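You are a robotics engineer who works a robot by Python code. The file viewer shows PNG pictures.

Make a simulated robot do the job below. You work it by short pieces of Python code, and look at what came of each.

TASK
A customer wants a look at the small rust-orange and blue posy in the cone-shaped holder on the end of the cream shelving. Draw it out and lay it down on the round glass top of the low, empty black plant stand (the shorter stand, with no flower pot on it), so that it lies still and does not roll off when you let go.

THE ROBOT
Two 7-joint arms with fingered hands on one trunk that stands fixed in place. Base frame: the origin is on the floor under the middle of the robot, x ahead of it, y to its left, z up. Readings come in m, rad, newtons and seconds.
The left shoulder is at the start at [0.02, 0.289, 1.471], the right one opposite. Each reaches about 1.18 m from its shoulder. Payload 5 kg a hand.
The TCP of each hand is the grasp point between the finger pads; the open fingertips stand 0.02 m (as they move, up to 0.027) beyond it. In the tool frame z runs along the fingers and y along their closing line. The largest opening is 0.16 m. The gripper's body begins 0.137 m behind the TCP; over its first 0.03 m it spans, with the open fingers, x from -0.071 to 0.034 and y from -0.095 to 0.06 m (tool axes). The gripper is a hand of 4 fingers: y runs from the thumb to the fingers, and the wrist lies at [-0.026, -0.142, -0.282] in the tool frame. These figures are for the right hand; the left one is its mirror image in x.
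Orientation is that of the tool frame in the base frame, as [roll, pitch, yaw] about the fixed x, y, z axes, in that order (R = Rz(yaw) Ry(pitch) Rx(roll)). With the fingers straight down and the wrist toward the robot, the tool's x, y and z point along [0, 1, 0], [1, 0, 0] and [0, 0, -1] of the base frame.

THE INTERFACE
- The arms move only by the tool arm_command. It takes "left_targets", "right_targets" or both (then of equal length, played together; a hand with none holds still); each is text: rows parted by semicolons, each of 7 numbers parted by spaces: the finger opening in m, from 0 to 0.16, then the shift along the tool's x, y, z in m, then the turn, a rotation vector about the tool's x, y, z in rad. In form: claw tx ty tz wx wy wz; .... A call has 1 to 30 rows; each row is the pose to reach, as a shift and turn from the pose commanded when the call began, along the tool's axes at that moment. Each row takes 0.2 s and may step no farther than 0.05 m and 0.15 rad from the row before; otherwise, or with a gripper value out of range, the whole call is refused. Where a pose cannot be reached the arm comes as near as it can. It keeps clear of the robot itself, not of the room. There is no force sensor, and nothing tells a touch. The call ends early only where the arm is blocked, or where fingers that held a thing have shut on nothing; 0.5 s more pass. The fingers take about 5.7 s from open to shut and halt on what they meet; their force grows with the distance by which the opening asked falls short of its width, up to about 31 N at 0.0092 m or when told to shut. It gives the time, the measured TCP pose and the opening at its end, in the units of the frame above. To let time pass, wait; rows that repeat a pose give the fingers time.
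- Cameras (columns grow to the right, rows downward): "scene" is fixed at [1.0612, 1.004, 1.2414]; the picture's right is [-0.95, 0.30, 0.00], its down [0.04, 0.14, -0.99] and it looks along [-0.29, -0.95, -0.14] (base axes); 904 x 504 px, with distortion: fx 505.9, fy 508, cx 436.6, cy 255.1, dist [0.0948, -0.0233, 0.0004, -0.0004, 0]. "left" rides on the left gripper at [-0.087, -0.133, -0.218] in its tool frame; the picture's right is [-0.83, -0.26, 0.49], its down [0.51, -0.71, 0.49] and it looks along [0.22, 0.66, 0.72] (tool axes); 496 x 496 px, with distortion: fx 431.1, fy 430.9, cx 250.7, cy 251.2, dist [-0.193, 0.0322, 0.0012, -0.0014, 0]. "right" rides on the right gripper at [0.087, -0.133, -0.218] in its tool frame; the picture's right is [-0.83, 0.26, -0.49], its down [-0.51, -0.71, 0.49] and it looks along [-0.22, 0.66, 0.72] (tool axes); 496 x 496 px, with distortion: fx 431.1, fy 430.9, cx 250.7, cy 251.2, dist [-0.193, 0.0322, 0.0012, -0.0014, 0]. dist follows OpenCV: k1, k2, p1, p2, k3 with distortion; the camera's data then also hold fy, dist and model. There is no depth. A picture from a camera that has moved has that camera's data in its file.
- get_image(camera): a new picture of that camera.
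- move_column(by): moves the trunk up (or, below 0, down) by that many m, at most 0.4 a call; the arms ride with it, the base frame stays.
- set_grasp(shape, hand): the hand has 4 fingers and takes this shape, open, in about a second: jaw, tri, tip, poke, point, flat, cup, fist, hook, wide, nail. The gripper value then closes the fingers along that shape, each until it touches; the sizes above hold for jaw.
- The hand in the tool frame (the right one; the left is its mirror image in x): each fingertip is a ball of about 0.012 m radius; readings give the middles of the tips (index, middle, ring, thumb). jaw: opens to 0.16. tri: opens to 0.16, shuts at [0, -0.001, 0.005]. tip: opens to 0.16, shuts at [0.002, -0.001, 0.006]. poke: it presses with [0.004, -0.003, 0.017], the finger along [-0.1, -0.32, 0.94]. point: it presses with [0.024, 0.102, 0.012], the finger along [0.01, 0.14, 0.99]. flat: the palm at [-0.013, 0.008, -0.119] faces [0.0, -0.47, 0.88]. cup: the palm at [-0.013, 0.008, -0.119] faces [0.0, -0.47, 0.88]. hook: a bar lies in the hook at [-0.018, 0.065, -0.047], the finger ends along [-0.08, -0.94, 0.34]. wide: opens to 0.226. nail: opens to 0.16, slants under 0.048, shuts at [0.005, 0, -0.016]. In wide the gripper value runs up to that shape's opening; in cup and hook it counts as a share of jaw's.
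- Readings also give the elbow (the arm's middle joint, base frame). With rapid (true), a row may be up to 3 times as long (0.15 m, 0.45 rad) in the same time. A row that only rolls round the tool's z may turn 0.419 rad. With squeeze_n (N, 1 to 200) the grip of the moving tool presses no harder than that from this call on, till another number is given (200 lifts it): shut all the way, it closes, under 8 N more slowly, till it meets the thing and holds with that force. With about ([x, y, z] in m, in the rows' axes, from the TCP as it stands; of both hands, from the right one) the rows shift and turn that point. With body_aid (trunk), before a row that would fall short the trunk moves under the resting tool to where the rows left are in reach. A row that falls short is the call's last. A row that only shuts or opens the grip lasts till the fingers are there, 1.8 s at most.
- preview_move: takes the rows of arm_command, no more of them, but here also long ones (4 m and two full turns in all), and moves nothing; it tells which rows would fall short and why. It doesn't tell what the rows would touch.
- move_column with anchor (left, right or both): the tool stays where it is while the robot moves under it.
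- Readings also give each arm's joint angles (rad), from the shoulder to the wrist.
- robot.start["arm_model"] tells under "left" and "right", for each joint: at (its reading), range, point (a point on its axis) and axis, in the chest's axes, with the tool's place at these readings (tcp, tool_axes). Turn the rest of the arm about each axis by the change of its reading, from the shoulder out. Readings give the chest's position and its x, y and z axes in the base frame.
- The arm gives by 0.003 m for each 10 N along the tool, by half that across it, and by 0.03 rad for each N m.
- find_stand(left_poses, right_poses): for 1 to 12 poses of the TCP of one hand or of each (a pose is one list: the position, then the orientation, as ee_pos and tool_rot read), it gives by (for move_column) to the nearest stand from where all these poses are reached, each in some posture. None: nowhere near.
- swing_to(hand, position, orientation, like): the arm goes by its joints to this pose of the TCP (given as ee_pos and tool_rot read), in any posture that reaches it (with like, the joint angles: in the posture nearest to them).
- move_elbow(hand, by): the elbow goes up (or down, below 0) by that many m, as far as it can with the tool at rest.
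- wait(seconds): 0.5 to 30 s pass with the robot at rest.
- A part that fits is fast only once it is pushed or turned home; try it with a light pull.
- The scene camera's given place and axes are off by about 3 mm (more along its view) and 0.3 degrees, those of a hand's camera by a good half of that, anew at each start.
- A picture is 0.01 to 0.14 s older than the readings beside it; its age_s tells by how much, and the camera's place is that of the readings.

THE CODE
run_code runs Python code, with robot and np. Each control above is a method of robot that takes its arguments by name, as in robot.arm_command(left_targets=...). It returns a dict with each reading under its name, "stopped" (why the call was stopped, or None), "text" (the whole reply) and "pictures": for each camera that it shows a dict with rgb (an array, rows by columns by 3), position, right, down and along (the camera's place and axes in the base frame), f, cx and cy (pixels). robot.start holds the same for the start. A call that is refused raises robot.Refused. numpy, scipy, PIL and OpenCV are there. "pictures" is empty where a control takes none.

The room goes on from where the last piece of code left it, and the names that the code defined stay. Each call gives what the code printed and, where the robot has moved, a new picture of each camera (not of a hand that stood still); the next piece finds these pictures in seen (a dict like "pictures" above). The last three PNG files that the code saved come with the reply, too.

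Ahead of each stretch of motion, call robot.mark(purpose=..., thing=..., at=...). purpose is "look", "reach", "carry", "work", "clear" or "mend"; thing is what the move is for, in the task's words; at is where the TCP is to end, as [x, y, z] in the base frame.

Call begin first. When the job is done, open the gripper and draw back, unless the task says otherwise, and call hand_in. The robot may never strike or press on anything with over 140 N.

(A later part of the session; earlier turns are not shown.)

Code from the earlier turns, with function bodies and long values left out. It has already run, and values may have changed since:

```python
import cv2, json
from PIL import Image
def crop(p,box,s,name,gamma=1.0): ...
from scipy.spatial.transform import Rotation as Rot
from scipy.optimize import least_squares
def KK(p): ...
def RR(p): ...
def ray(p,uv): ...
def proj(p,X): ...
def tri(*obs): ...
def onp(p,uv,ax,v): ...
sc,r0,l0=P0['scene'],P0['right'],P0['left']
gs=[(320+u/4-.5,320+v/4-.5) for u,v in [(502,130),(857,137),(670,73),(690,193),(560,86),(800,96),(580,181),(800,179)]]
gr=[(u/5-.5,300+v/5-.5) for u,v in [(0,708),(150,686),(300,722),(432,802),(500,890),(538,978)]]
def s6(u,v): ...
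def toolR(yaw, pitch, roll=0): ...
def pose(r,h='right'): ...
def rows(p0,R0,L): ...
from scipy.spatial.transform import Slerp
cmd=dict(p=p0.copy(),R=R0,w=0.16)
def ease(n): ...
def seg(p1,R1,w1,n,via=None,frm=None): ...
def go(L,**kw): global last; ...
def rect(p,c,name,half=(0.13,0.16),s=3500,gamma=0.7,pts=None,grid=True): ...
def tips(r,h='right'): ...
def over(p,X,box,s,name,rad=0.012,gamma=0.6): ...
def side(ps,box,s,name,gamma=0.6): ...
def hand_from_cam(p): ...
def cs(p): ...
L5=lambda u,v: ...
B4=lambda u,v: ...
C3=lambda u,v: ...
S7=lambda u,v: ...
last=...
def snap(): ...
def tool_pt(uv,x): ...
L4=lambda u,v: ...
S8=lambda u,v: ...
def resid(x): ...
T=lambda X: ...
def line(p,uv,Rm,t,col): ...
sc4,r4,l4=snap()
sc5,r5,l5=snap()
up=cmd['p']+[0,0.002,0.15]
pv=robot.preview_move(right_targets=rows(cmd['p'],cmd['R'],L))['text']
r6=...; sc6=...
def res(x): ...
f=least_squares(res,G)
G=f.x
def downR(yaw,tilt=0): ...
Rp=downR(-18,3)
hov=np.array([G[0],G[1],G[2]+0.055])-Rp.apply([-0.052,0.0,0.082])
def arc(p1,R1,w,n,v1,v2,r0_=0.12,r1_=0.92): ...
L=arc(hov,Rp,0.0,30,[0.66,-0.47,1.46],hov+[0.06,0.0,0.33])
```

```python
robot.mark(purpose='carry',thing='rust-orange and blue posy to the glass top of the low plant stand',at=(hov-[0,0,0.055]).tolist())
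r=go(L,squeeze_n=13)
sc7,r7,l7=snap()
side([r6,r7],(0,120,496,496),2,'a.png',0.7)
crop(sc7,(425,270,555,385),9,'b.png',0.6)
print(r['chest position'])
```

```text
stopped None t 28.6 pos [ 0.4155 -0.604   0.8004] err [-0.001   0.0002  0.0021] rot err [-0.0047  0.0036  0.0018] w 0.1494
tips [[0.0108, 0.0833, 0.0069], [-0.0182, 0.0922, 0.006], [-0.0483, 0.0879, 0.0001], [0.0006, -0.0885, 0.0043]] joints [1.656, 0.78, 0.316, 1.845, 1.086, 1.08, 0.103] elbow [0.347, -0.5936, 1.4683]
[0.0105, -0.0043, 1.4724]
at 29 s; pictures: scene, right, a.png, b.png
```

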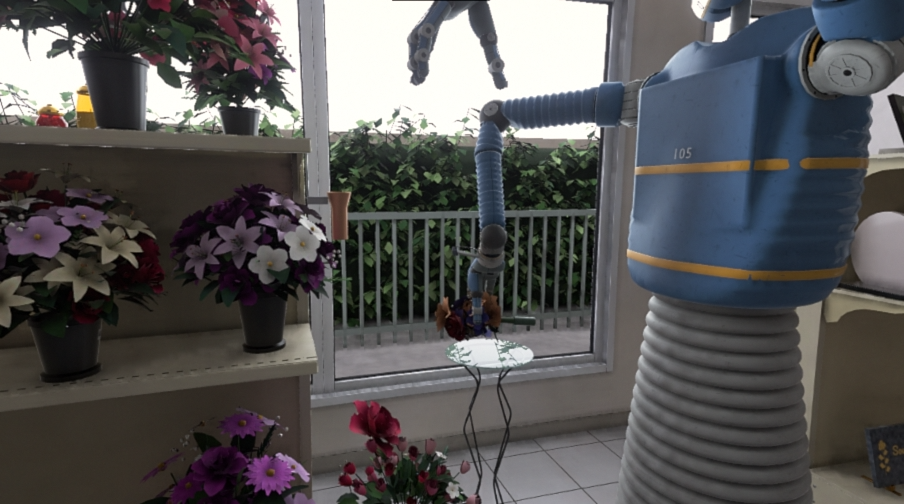

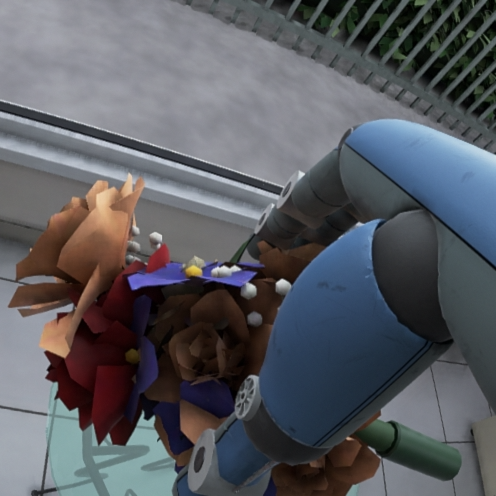

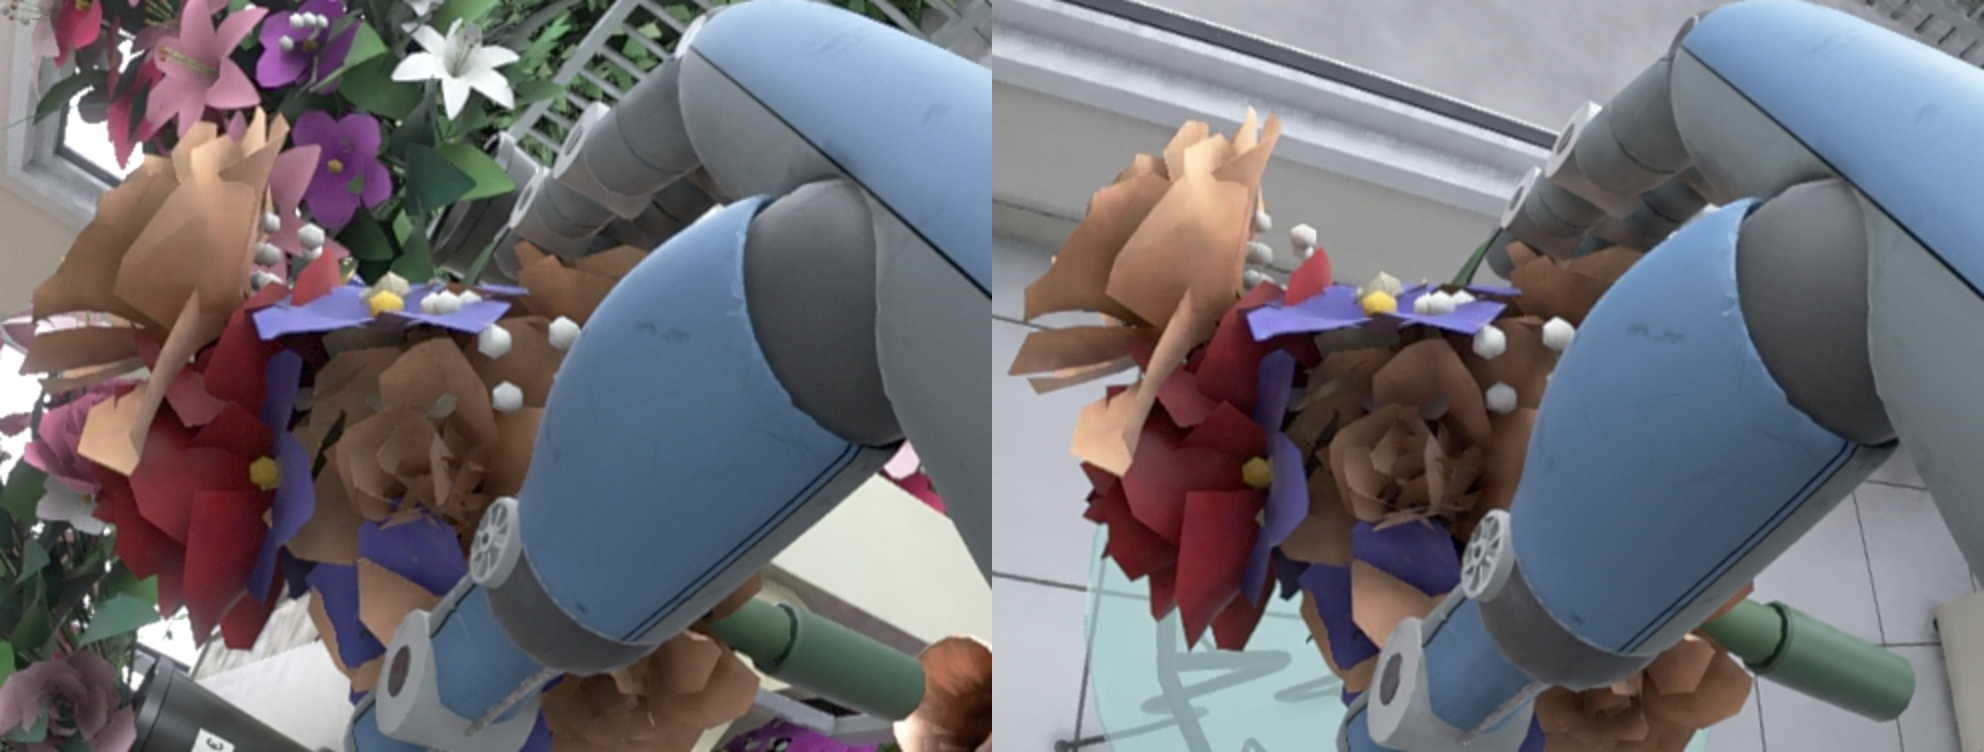

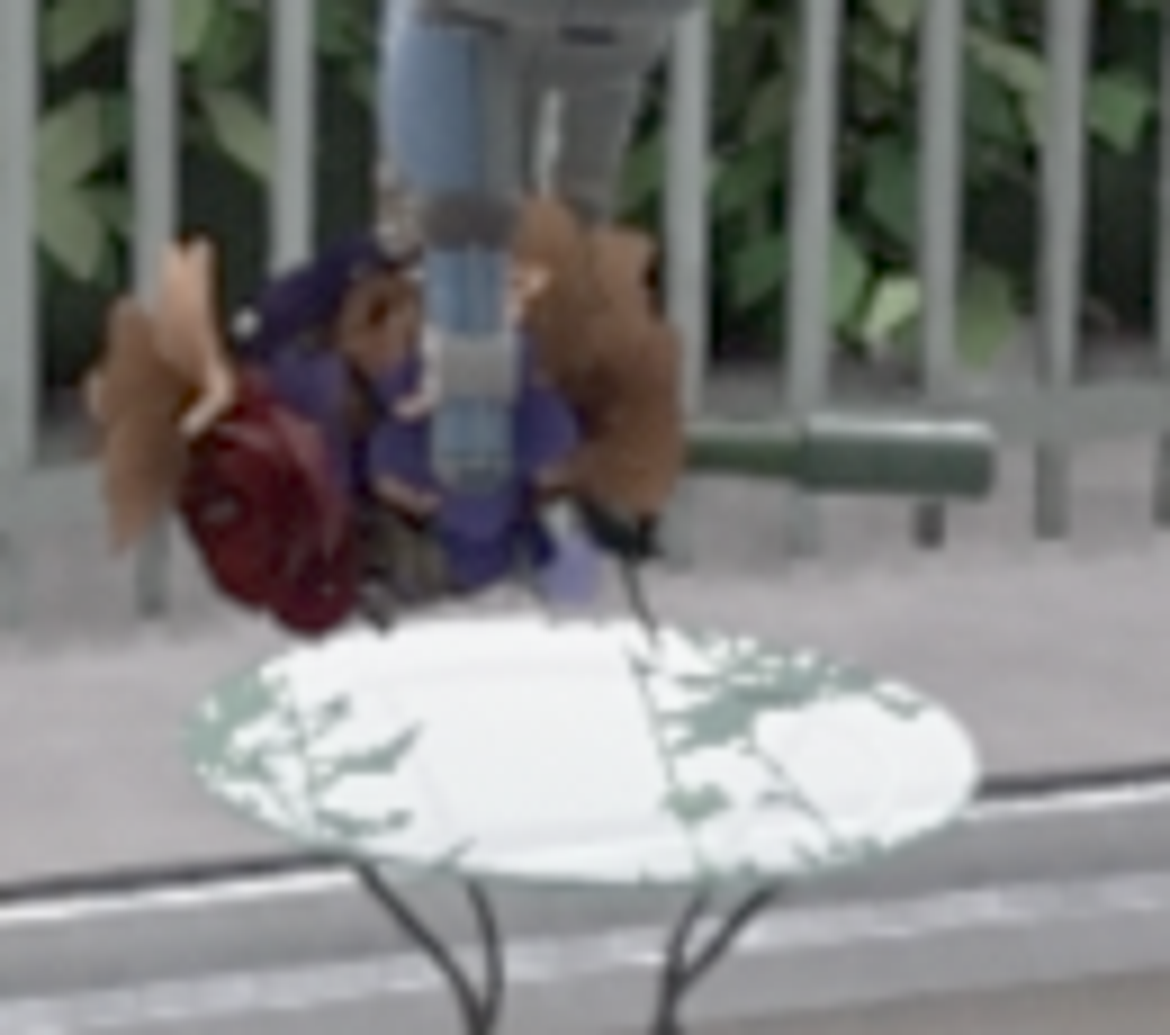

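```python
im=r7['rgb'].astype(float); gch=im[...,1]-im[...,0]
g7=[]
for v in (392,400,420,435,450,465,480):
    row=gch[v,38:66];th=(row[:4].mean()+row[-4:].mean())/2 if v>415 else 14
    i=np.argmax(row>th);g7.append((38+i-1+(th-row[i-1])/(row[i]-row[i-1]),v))
for v in (488,493):
    row=gch[v,345:372][::-1];th=14;i=np.argmax(row>th);g7.append((371-(i-1+(th-row[i-1])/(row[i]-row[i-1])),v))
print(np.array(g7))
for sets in (((cs(sc),gs,.5),(r0,gr,1),(r7,g7,1)),((r0,gr,1),(r7,g7,1))):
    f=least_squares(lambda x:[w*(np.linalg.norm(onp(p,uv,2,x[2])[:2]-x[:2])-x[3]) for p,l,w in sets for uv in l],G);print(f.x,f.fun)
def incam(p,q,R):
    d=dict(p);d['position']=R.inv().apply(p['position']-q)
    for k in('right','down','along'): d[k]=R.inv().apply(p[k])
    return d
q7,R7=pose(last);Rg2=toolR(2,0)
t5=incam(cs(sc5),np.array([0.8935,-0.3361,1.3095]),Rg2);t6=incam(cs(sc6),np.array([0.8937,-0.3337,1.4598]),Rg2);t7=incam(cs(sc7),q7,R7);tr=incam(r7,q7,R7)
S5=lambda u,v:(285+(u%600)/5-.5,25+v/5-.5);S9=lambda u,v:(425+u/9-.5,270+v/9-.5)
low={}
for k,ob in dict(leaf=[(t5,S5(135,814)),(t6,S5(728,496)),(t7,S9(657,640))],red=[(t5,S5(117,518)),(t6,S5(700,190)),(t7,S9(310,635))],leaf2=[(t5,S5(133,565)),(t6,S5(702,240)),(t7,S9(385,632))],blue=[(t5,S5(157,778)),(t6,S5(742,474)),(t7,S9(590,600))],end=[(t6,S5(872,770)),(t7,S9(992,458)),(tr,(452,464))]).items():
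    X,e=tri(*ob);low[k]=X;print(k,X,e,'world',q7+R7.apply(X))
print(hand_from_cam(r7)[0],q7)
ring=np.array([[G[0]+G[3]*np.cos(a),G[1]+G[3]*np.sin(a),G[2]] for a in np.linspace(0,6.28,40)])
over(cs(sc7),np.r_[ring,tips(last)[3:]],(425,270,555,385),9,'a.png',rad=0.002)
over(cs(sc7),tips(last)[3:],(455,295,500,340),20,'b.png',rad=0.012)
```

```text
[[ 49.1111 392.    ]
 [ 47.8333 400.    ]
 [ 47.     420.    ]
 [ 45.9167 435.    ]
 [ 48.2639 450.    ]
 [ 49.6944 465.    ]
 [ 52.8125 480.    ]
 [358.7143 488.    ]
 [357.875  493.    ]]
[ 0.3724 -0.5878  0.6592  0.1538] [ 0.0009  0.      0.0043  0.0018  0.0012 -0.0003  0.0037 -0.0013 -0.0006 -0.0016 -0.0036 -0.0014 -0.0015 -0.0015  0.0019  0.0016  0.0004  0.001
 -0.0001  0.0005  0.0008 -0.0007 -0.0004]
[ 0.3667 -0.5887  0.6434  0.1597] [-0.      0.0002 -0.0013  0.0007 -0.0001 -0.001   0.0018  0.0014 -0.0002  0.0003 -0.001  -0.0006 -0.0004 -0.      0.0002]
leaf [-0.0765 -0.0374  0.0857] [0.0015, 0.0017, 0.0006] world [ 0.359  -0.5466  0.7104]
red [ 0.0593 -0.0459  0.0903] [0.0032, 0.001, 0.0025] world [ 0.4907 -0.5807  0.7133]
leaf2 [ 0.0349 -0.0526  0.0871] [0.006, 0.0047, 0.0065] world [ 0.4695 -0.5667  0.7152]
blue [-0.0582 -0.0142  0.0756] [0.0023, 0.0055, 0.0071] world [ 0.3686 -0.5741  0.7216]
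end [-0.2043 -0.007   0.015 ] [0.0008, 0.0012, 0.0009] world [ 0.2246 -0.5343  0.7739]
[ 0.4177 -0.602   0.8   ] [ 0.4155 -0.604   0.8004]
at 29 s; pictures: a.png, b.png
```

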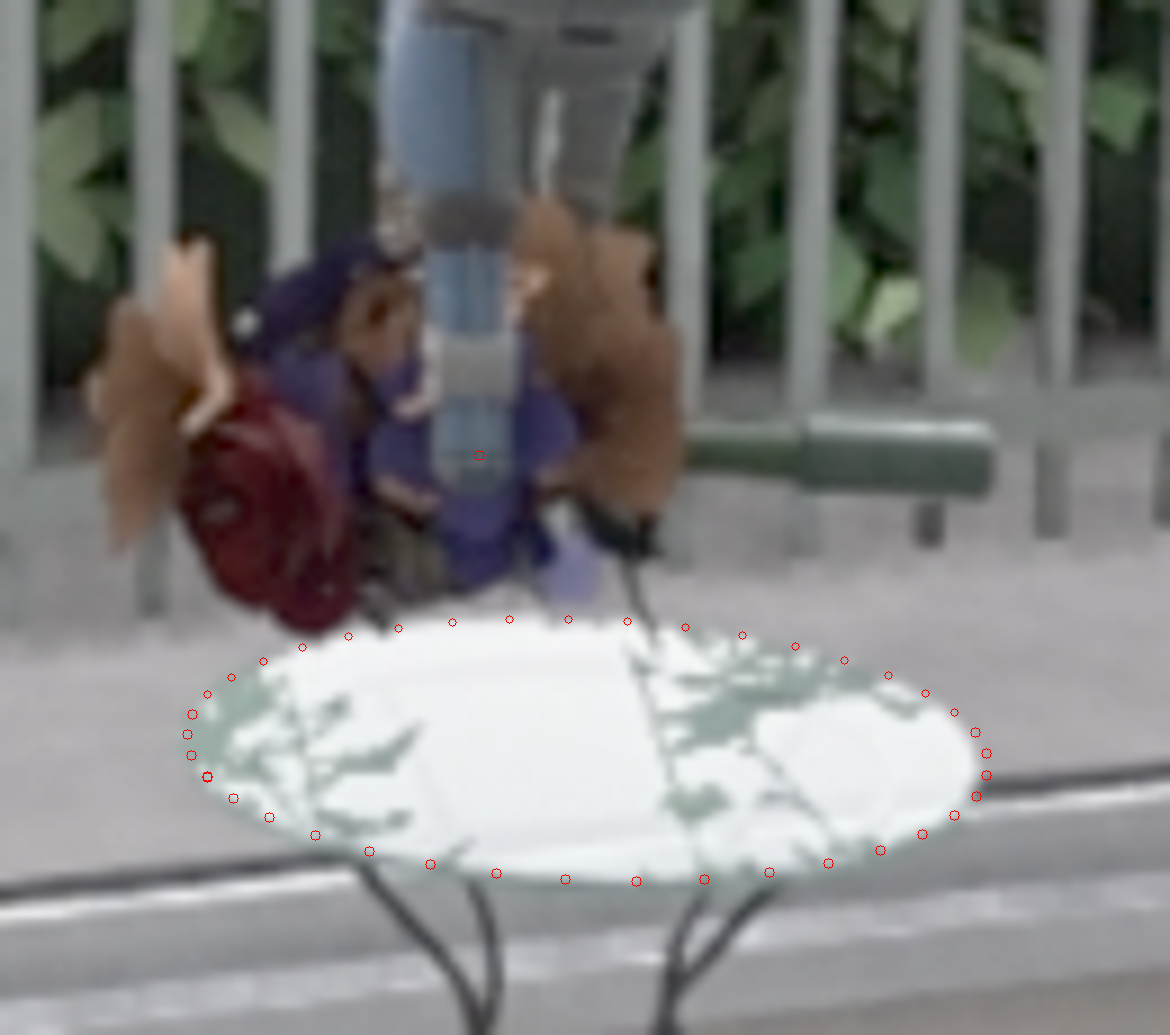

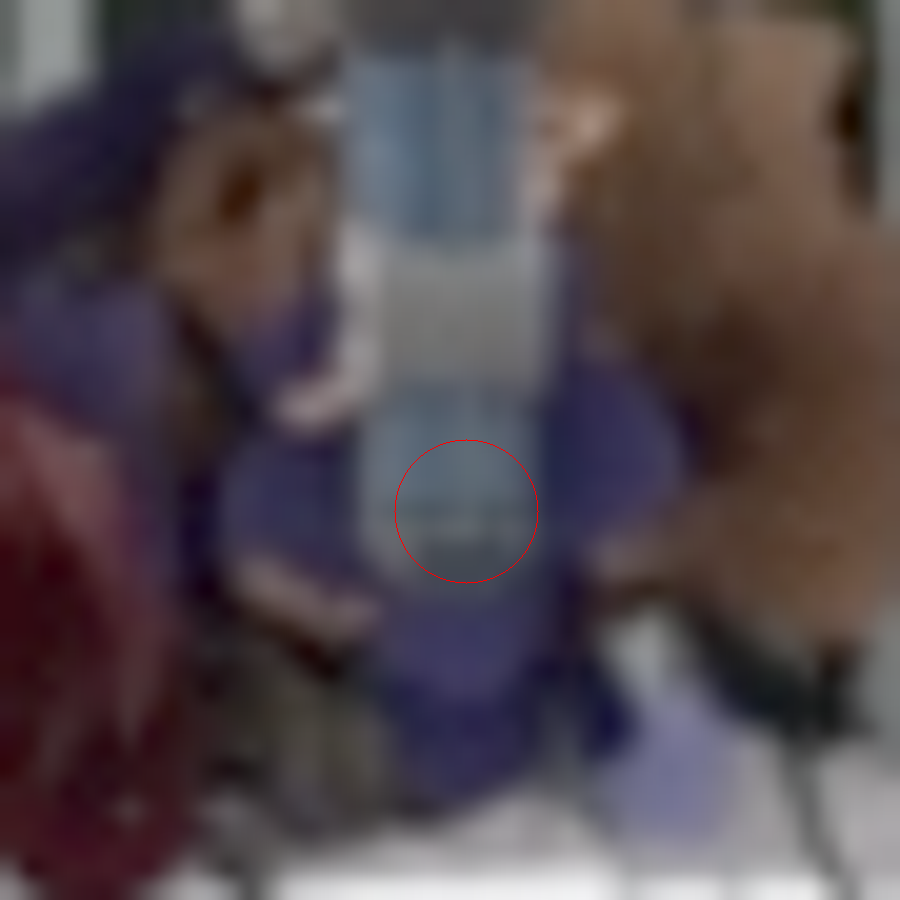

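```python
Rq=downR(-18,2.5)*Rot.from_rotvec([np.radians(8),0,0])
put=np.array([0.372,-0.588,0.66])-Rq.apply([-0.042,0.008,0.018])
put[2]=0.66-min(Rq.apply(low[k])[2] for k in('leaf','red','blue'))-0.002
print(put,put-cmd['p'])
robot.mark(purpose='carry',thing='rust-orange and blue posy onto the glass top',at=put.tolist())
r=go(seg(put,Rq,0.0,9))
sc8,r8,l8=snap()
side([r7,r8],(0,120,496,496),2,'a.png',0.7)
crop(sc8,(425,280,555,385),9,'b.png',0.8)
```

```text
[ 0.4128 -0.5956  0.7409] [-0.0038  0.0086 -0.0574]
stopped None t 30.7 pos [ 0.4135 -0.5942  0.7439] err [0.0007 0.0014 0.003 ] rot err [-0.0002  0.0008  0.0028] w 0.1494
tips [[0.0109, 0.0838, 0.0058], [-0.0182, 0.0922, 0.006], [-0.0483, 0.0879, 0.0001], [0.0006, -0.0885, 0.0043]] joints [1.557, 0.82, 0.344, 1.758, 1.023, 0.895, 0.08] elbow [0.332, -0.6091, 1.4366]
at 31 s; pictures: scene, right, a.png, b.png
```

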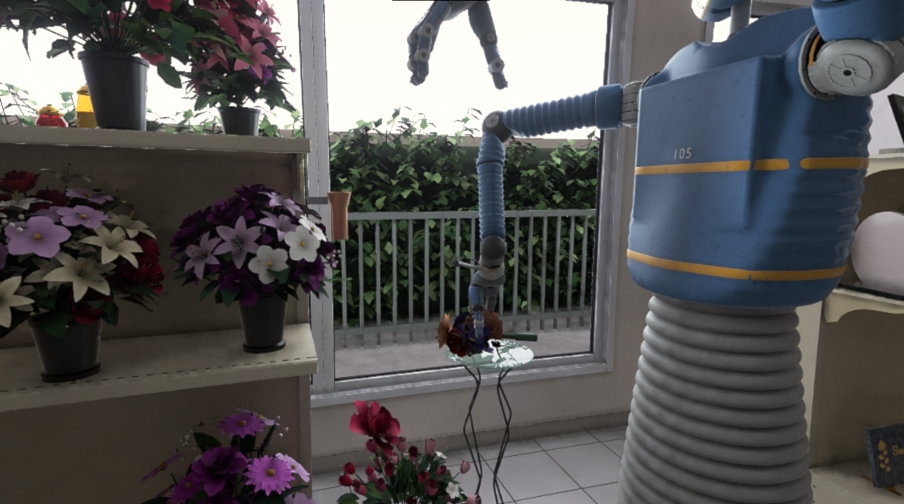

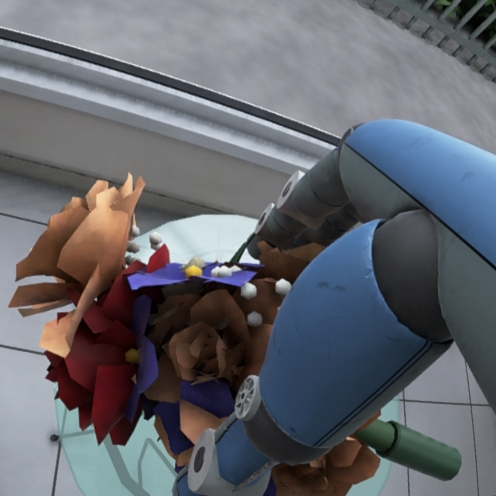

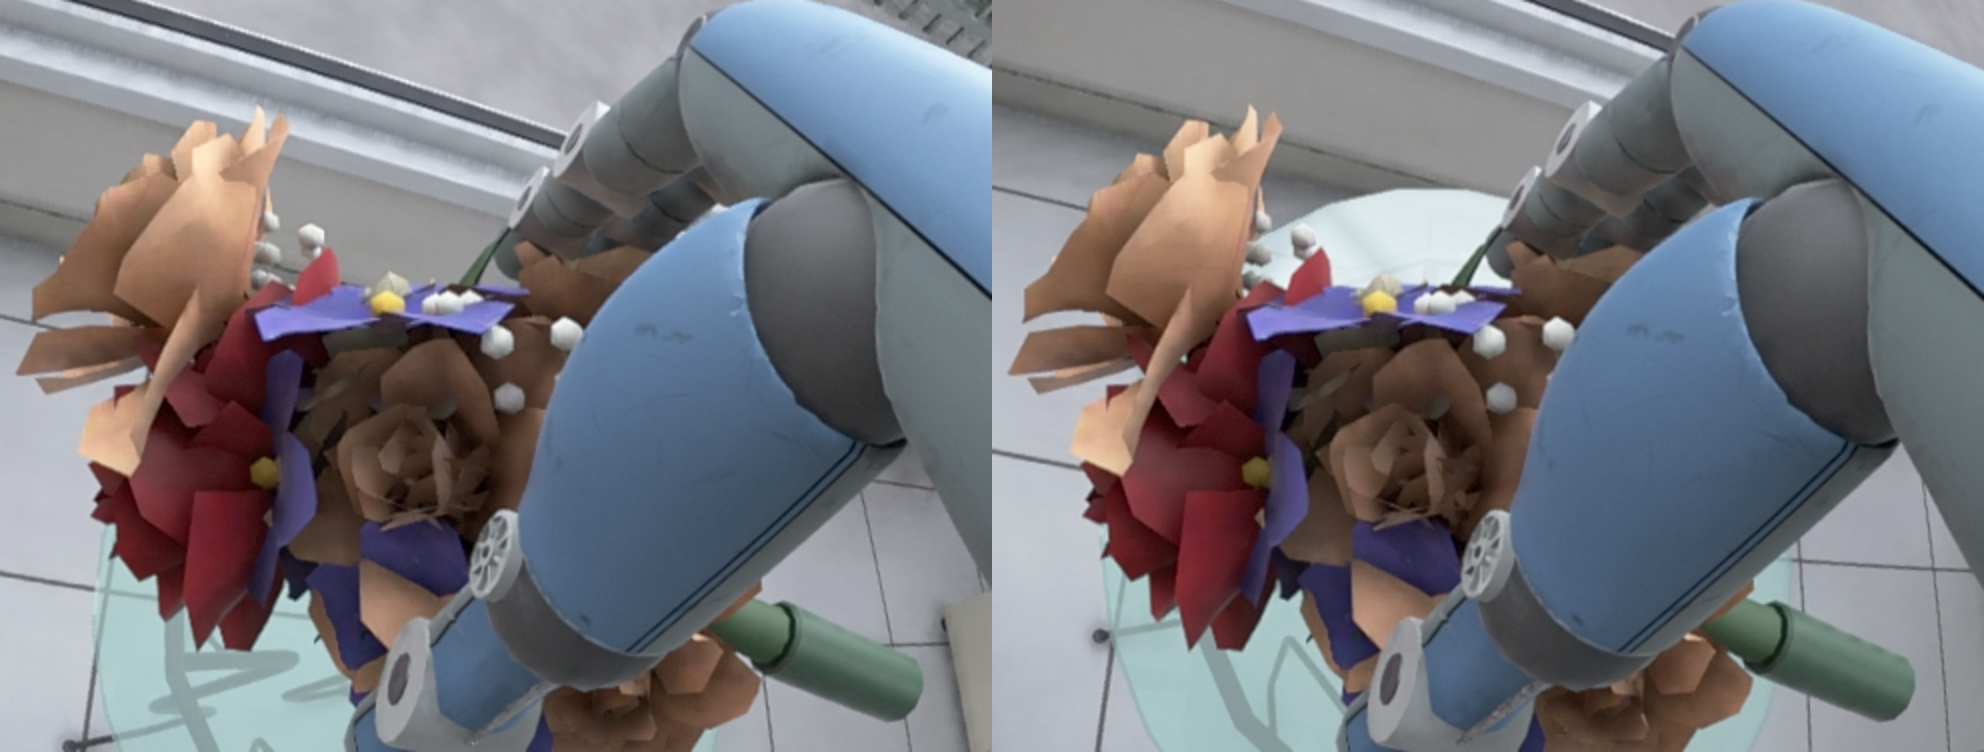

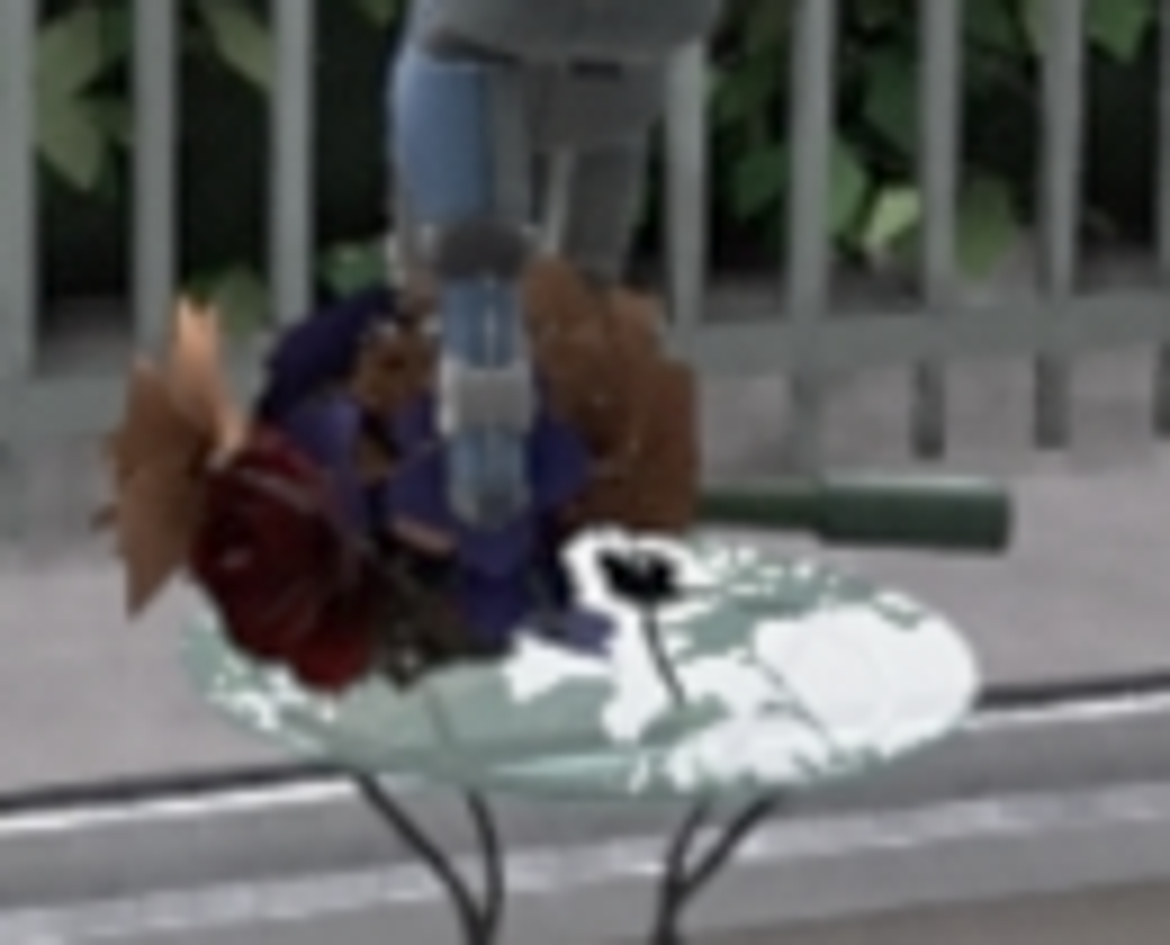

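```python
def edgefit(p,G,angs):
    im=cv2.GaussianBlur(p['rgb'].astype(np.float32),(0,0),0.6);ch=im[...,1];out=[]
    for a in np.radians(angs):
        rr=np.linspace(G[3]-0.010,G[3]+0.012,89)
        uv=proj(p,np.c_[G[0]+rr*np.cos(a),G[1]+rr*np.sin(a),np.full(len(rr),G[2])]).astype(np.float32)
        if uv.min()<2 or uv.max()>493: continue
        c=cv2.remap(im,uv[None,:,0],uv[None,:,1],cv2.INTER_LINEAR)[0]
        if c[:,1].min()<85 or (c[:8,1]-c[:8,0]).mean()<5 or abs((c[-8:,1]-c[-8:,0]).mean())>9: continue
        gq=np.convolve(np.gradient(c[:,1]),np.ones(5),'same');out.append(tuple(uv[np.argmin(gq)]))
    return out
g8=edgefit(r8,G,range(0,360,3));g7=edgefit(r7,G,range(0,360,3));g0=edgefit(r0,G,range(0,360,6));print(len(g8),len(g7),len(g0))
for sets in (((cs(sc),gs,.7),(r0,g0,1),(r7,g7,1),(r8,g8,1)),((r0,g0,1),(r7,g7,1),(r8,g8,1)),((r7,g7,1),(r8,g8,1))):
    f=least_squares(lambda x:[w*(np.linalg.norm(onp(p,uv,2,x[2])[:2]-x[:2])-x[3]) for p,l,w in sets for uv in l],G,loss='soft_l1',f_scale=0.001);print(f.x,np.std(f.fun))
print(hand_from_cam(r8)[0])
q8,R8=pose(last)
for k,X in low.items(): print(k,q8+R8.apply(X))
crop(sc8,(445,335,520,375),16,'a.png',1.0)
```

```text
13 6 15
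[ 0.3691 -0.5899  0.6588  0.1537] 0.0025065129567248307
[ 0.3685 -0.5889  0.6604  0.1537] 0.002202090664519405
[ 0.3931 -0.5788  0.7097  0.1304] 0.0024811824040438537
[ 0.4137 -0.5929  0.7441]
leaf [ 0.3595 -0.525   0.661 ]
red [ 0.4913 -0.5587  0.6635]
leaf2 [ 0.4699 -0.5451  0.6666]
blue [ 0.369  -0.5537  0.6685]
end [ 0.2229 -0.5222  0.721 ]
at 31 s; pictures: a.png
```

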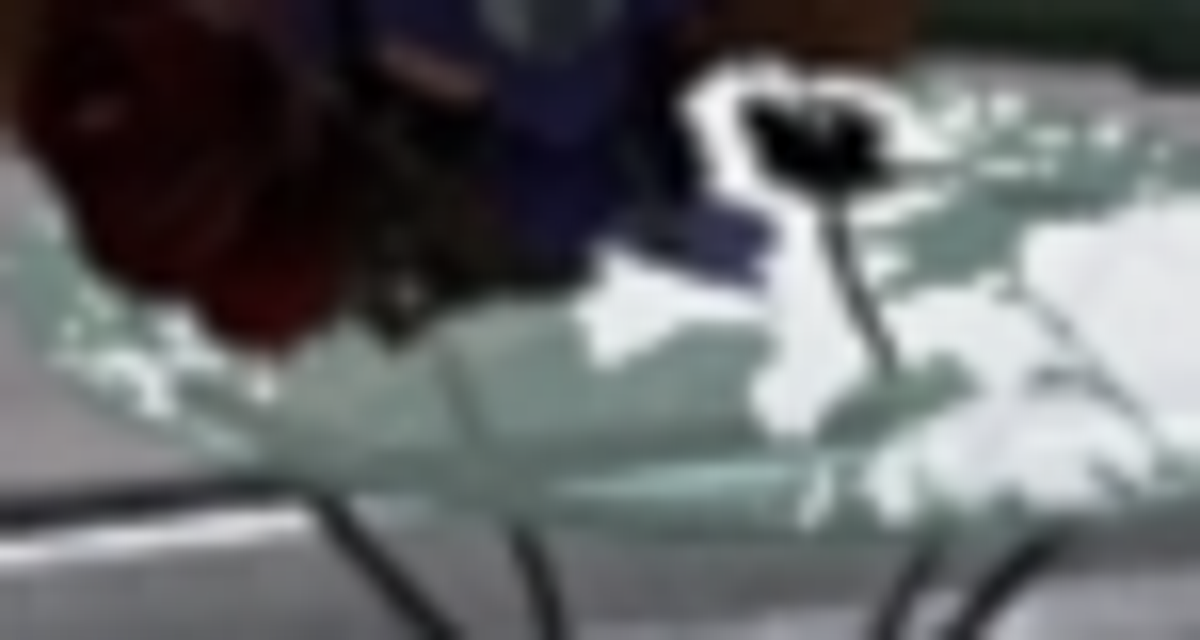

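```python
p2=cmd['p']-[0,0,0.003]
r=go([(0.0,cmd['p']-[0,0,0.0017],Rq),(0.0,p2,Rq)])
robot.mark(purpose='clear',thing='rust-orange and blue posy',at=(p2+[0,0.03,0.2]).tolist())
r=go([(w,p2,Rq) for w in (0.158,0.164,0.172,0.182,0.195)])
sc9,r9,l9=snap()
side([r8,r9],(0,120,496,496),2,'a.png',0.7)
crop(sc9,(425,280,555,385),9,'b.png',0.8)
```

```text
stopped None t 31.3 pos [ 0.4136 -0.5969  0.7416] err [ 0.0008 -0.0013  0.0037] rot err [0.0038 0.0019 0.0036] w 0.1494
tips [[0.0109, 0.0826, 0.0062], [-0.0182, 0.0922, 0.006], [-0.0483, 0.0879, 0.0001], [0.0006, -0.0885, 0.0043]] joints [1.553, 0.82, 0.346, 1.752, 1.025, 0.888, 0.079] elbow [0.331, -0.6057, 1.4322]
stopped None t 33.9 pos [ 0.4141 -0.5958  0.7404] err [ 0.0013 -0.0002  0.0025] rot err [-0.0002 -0.0001  0.0039] w 0.1947
tips [[0.0108, 0.1089, -0.0061], [-0.0194, 0.1106, -0.0051], [-0.0488, 0.1102, -0.0111], [0.0001, -0.1105, -0.0082]] joints [1.546, 0.815, 0.347, 1.747, 1.025, 0.89, 0.08] elbow [0.333, -0.6076, 1.431]
at 34 s; pictures: scene, right, a.png, b.png
```

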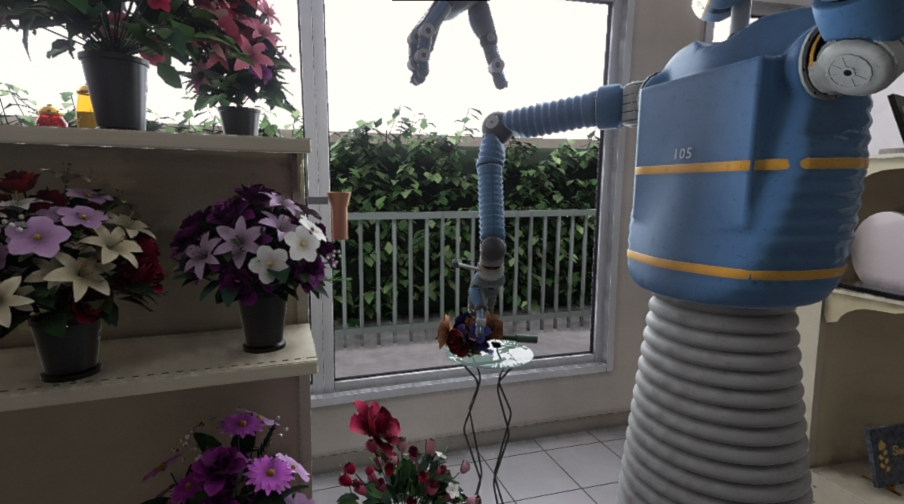

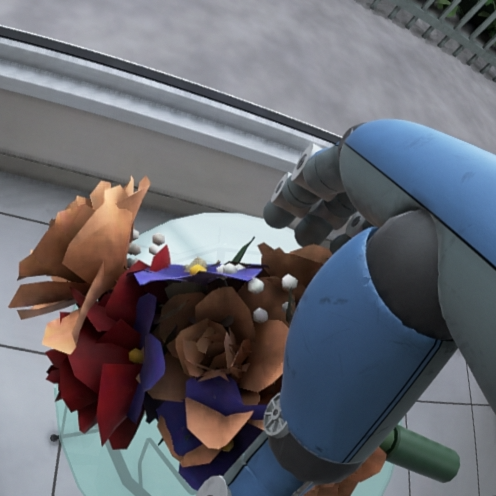

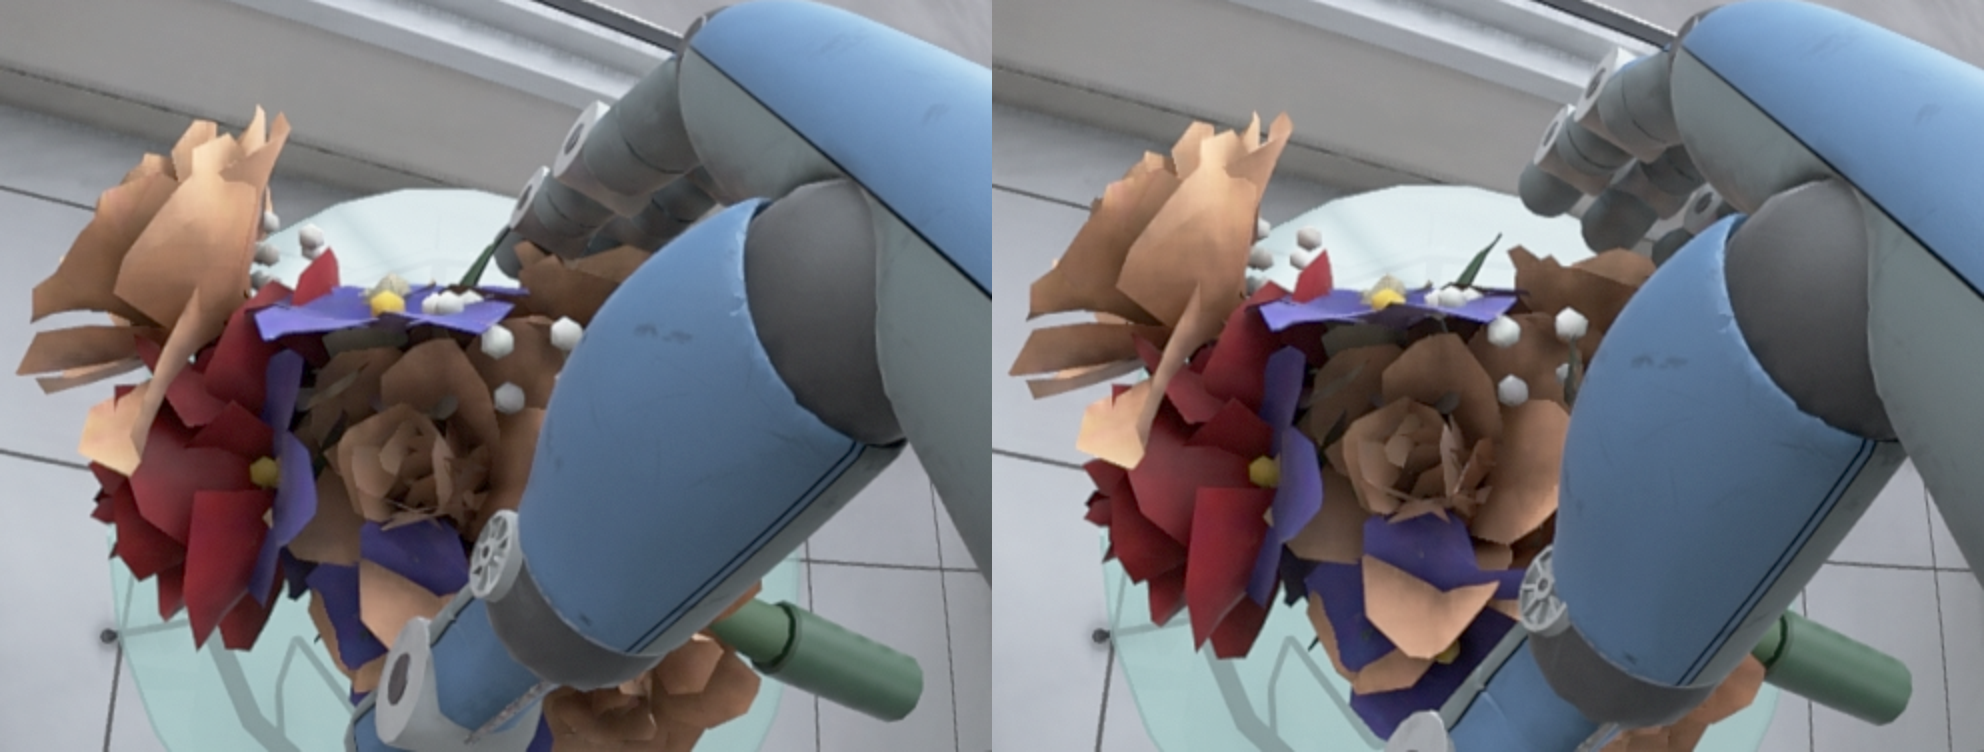

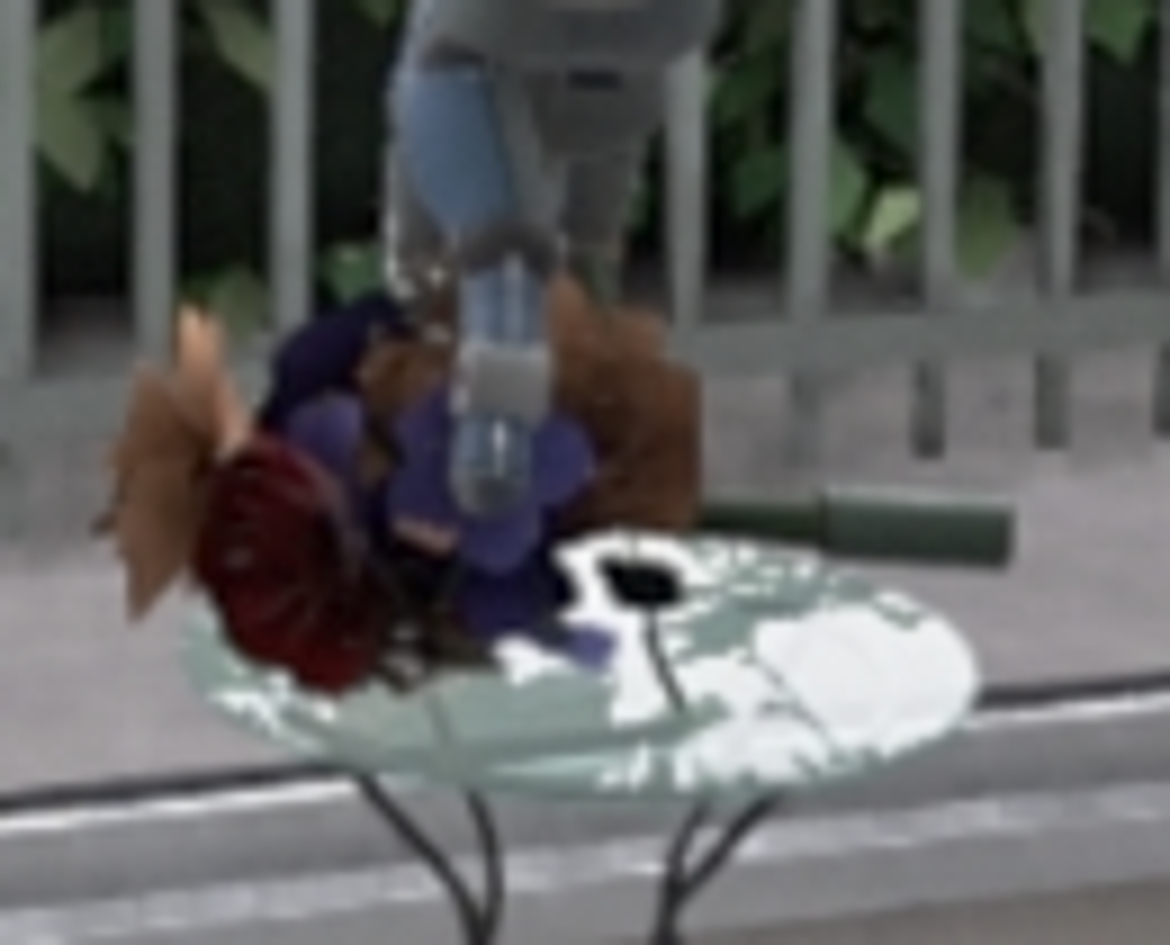

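```python
out=cmd['p']+Rq.apply([0,0,-0.26])
robot.mark(purpose='clear',thing='rust-orange and blue posy',at=out.tolist())
r=go(seg(out,Rq,0.215,13))
sa,ra,la=snap()
robot.wait(seconds=2)
sb,rb,lb=snap()
side([sc9,sa,sb],(425,280,555,385),5,'a.png',0.8)
side([ra,rb],(0,0,496,496),2,'b.png',0.8)
d=np.abs(cv2.GaussianBlur(sc['rgb'].astype(np.float32),(0,0),1)-cv2.GaussianBlur(sb['rgb'].astype(np.float32),(0,0),1)).max(2)
Image.fromarray(np.clip(d*4,0,255).astype(np.uint8)).save('c.png')
gg=lambda p:p['rgb'][330:365,435:540].mean(2).astype(np.float32)
print(cv2.phaseCorrelate(gg(sc9),gg(sb)),cv2.phaseCorrelate(gg(sa),gg(sb)))
```

```text
stopped None t 37.0 pos [ 0.3905 -0.6261  0.9974] err [-0.0004  0.0004  0.0023] rot err [-0.0001  0.0026  0.0015] w 0.216
tips [[0.0104, 0.1196, -0.0161], [-0.0201, 0.1195, -0.0143], [-0.0492, 0.1195, -0.0202], [-0.0004, -0.1211, -0.0175]] joints [2.496, 1.066, -0.099, 2.197, 1.182, 1.162, -0.244] elbow [0.1772, -0.6815, 1.6183]
((0.031707450854931096, 0.02653270164493904), 0.9996888091780031) ((-0.014641101936817336, -0.012651461646459694), 0.9996793309970157)
at 39 s; pictures: scene, right, a.png, b.png, c.png
```

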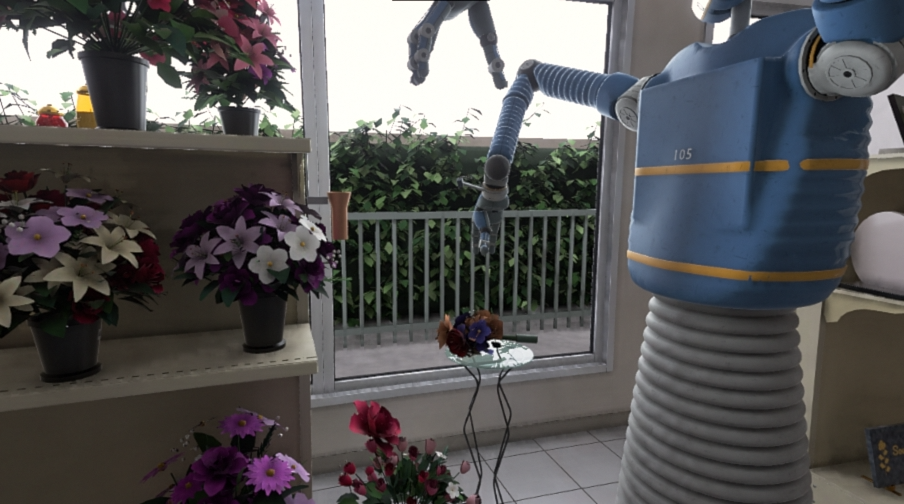

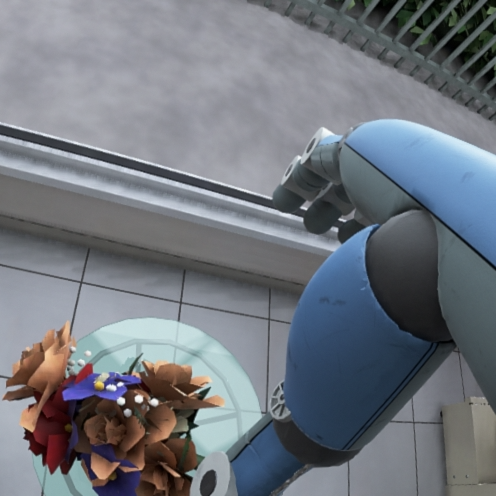

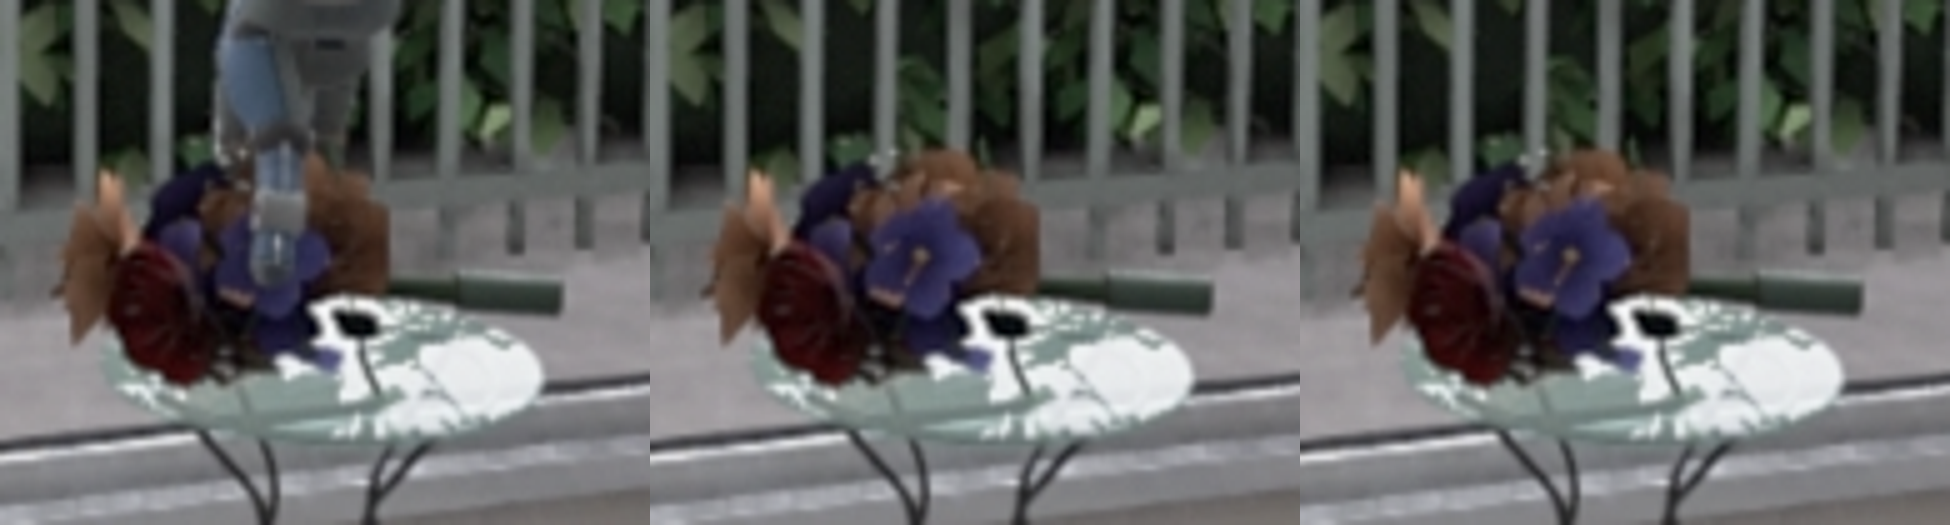

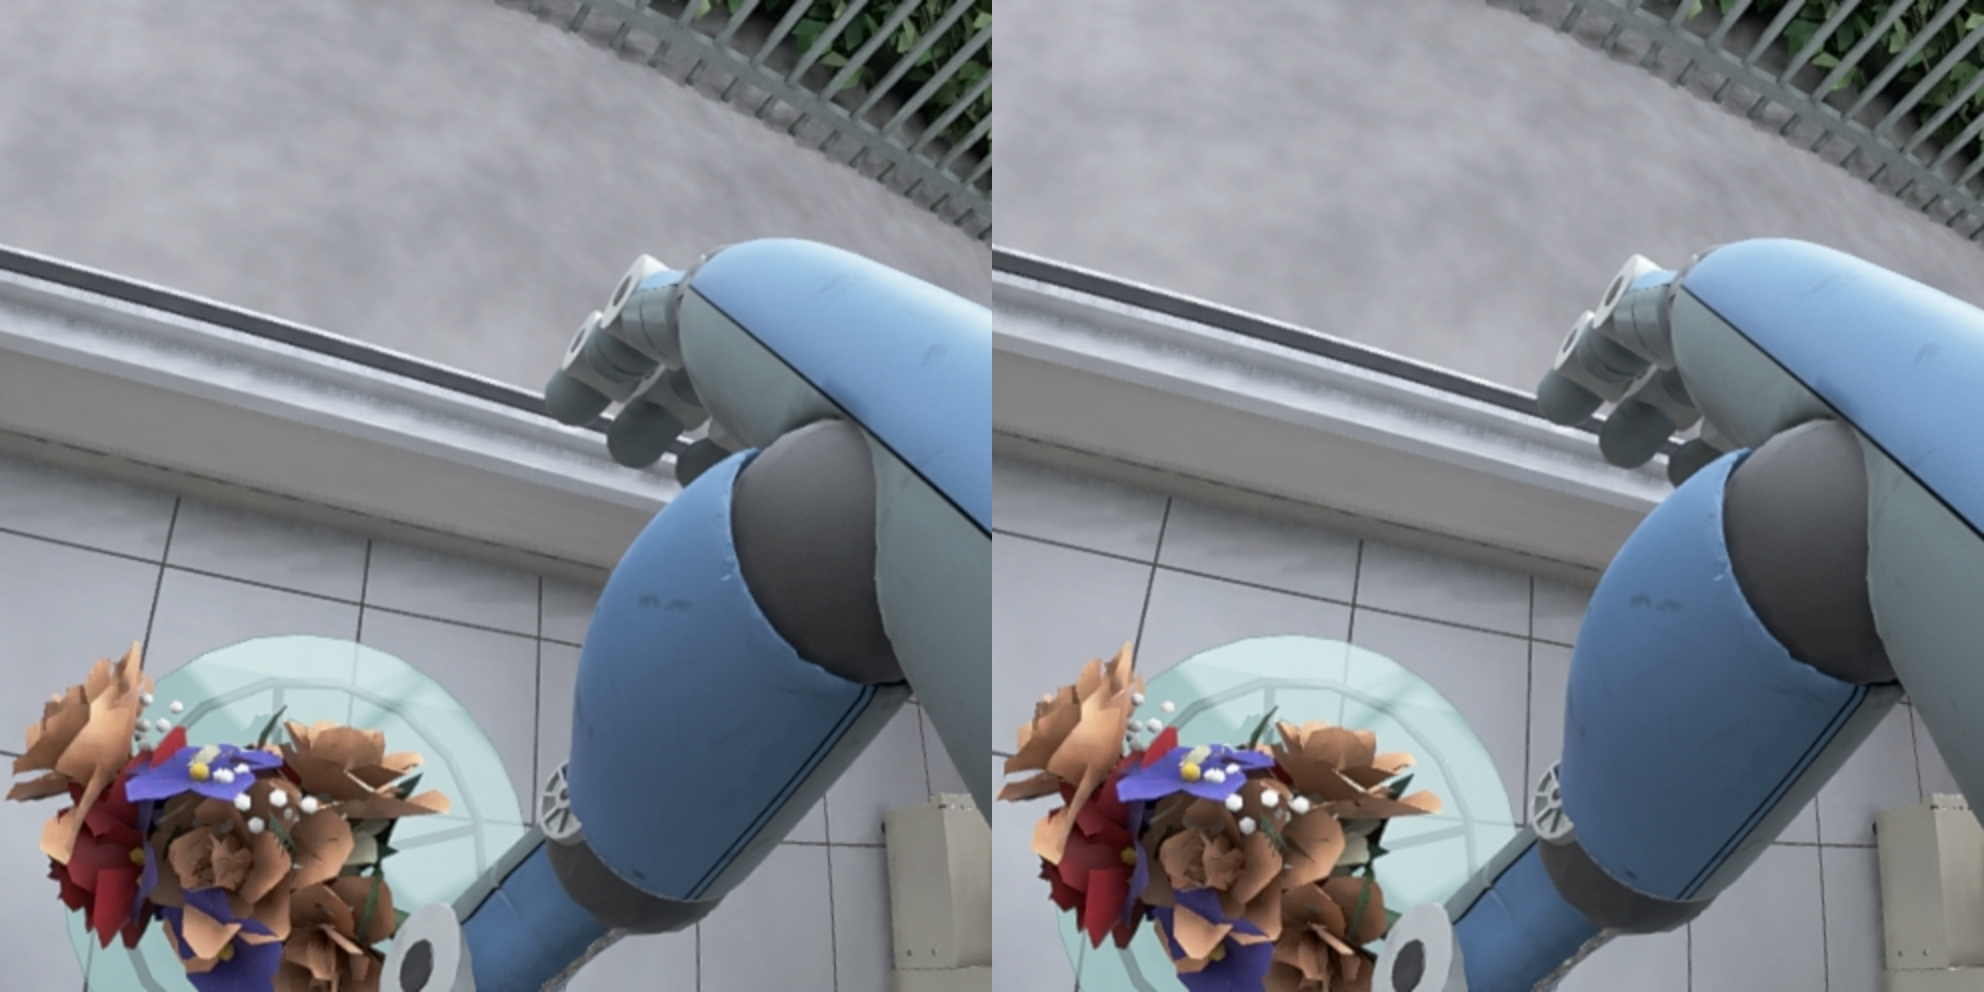

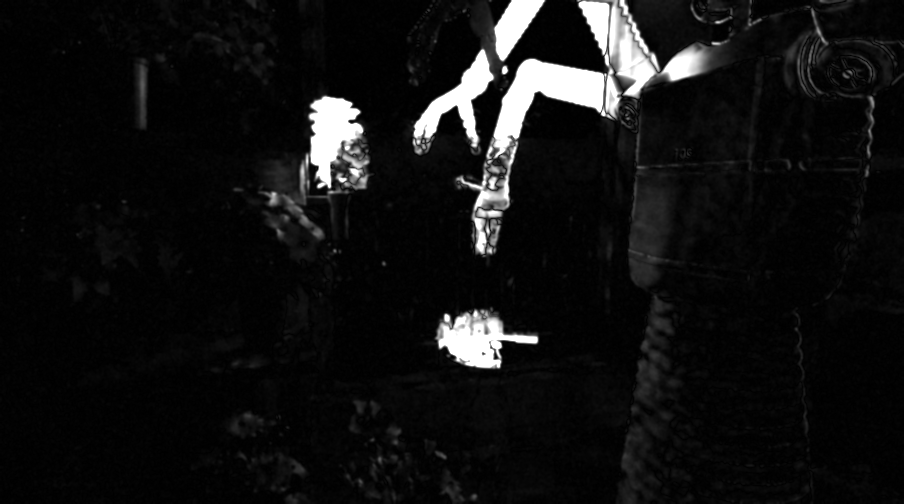

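Request:
hand_in()

```text
Handed in.
```

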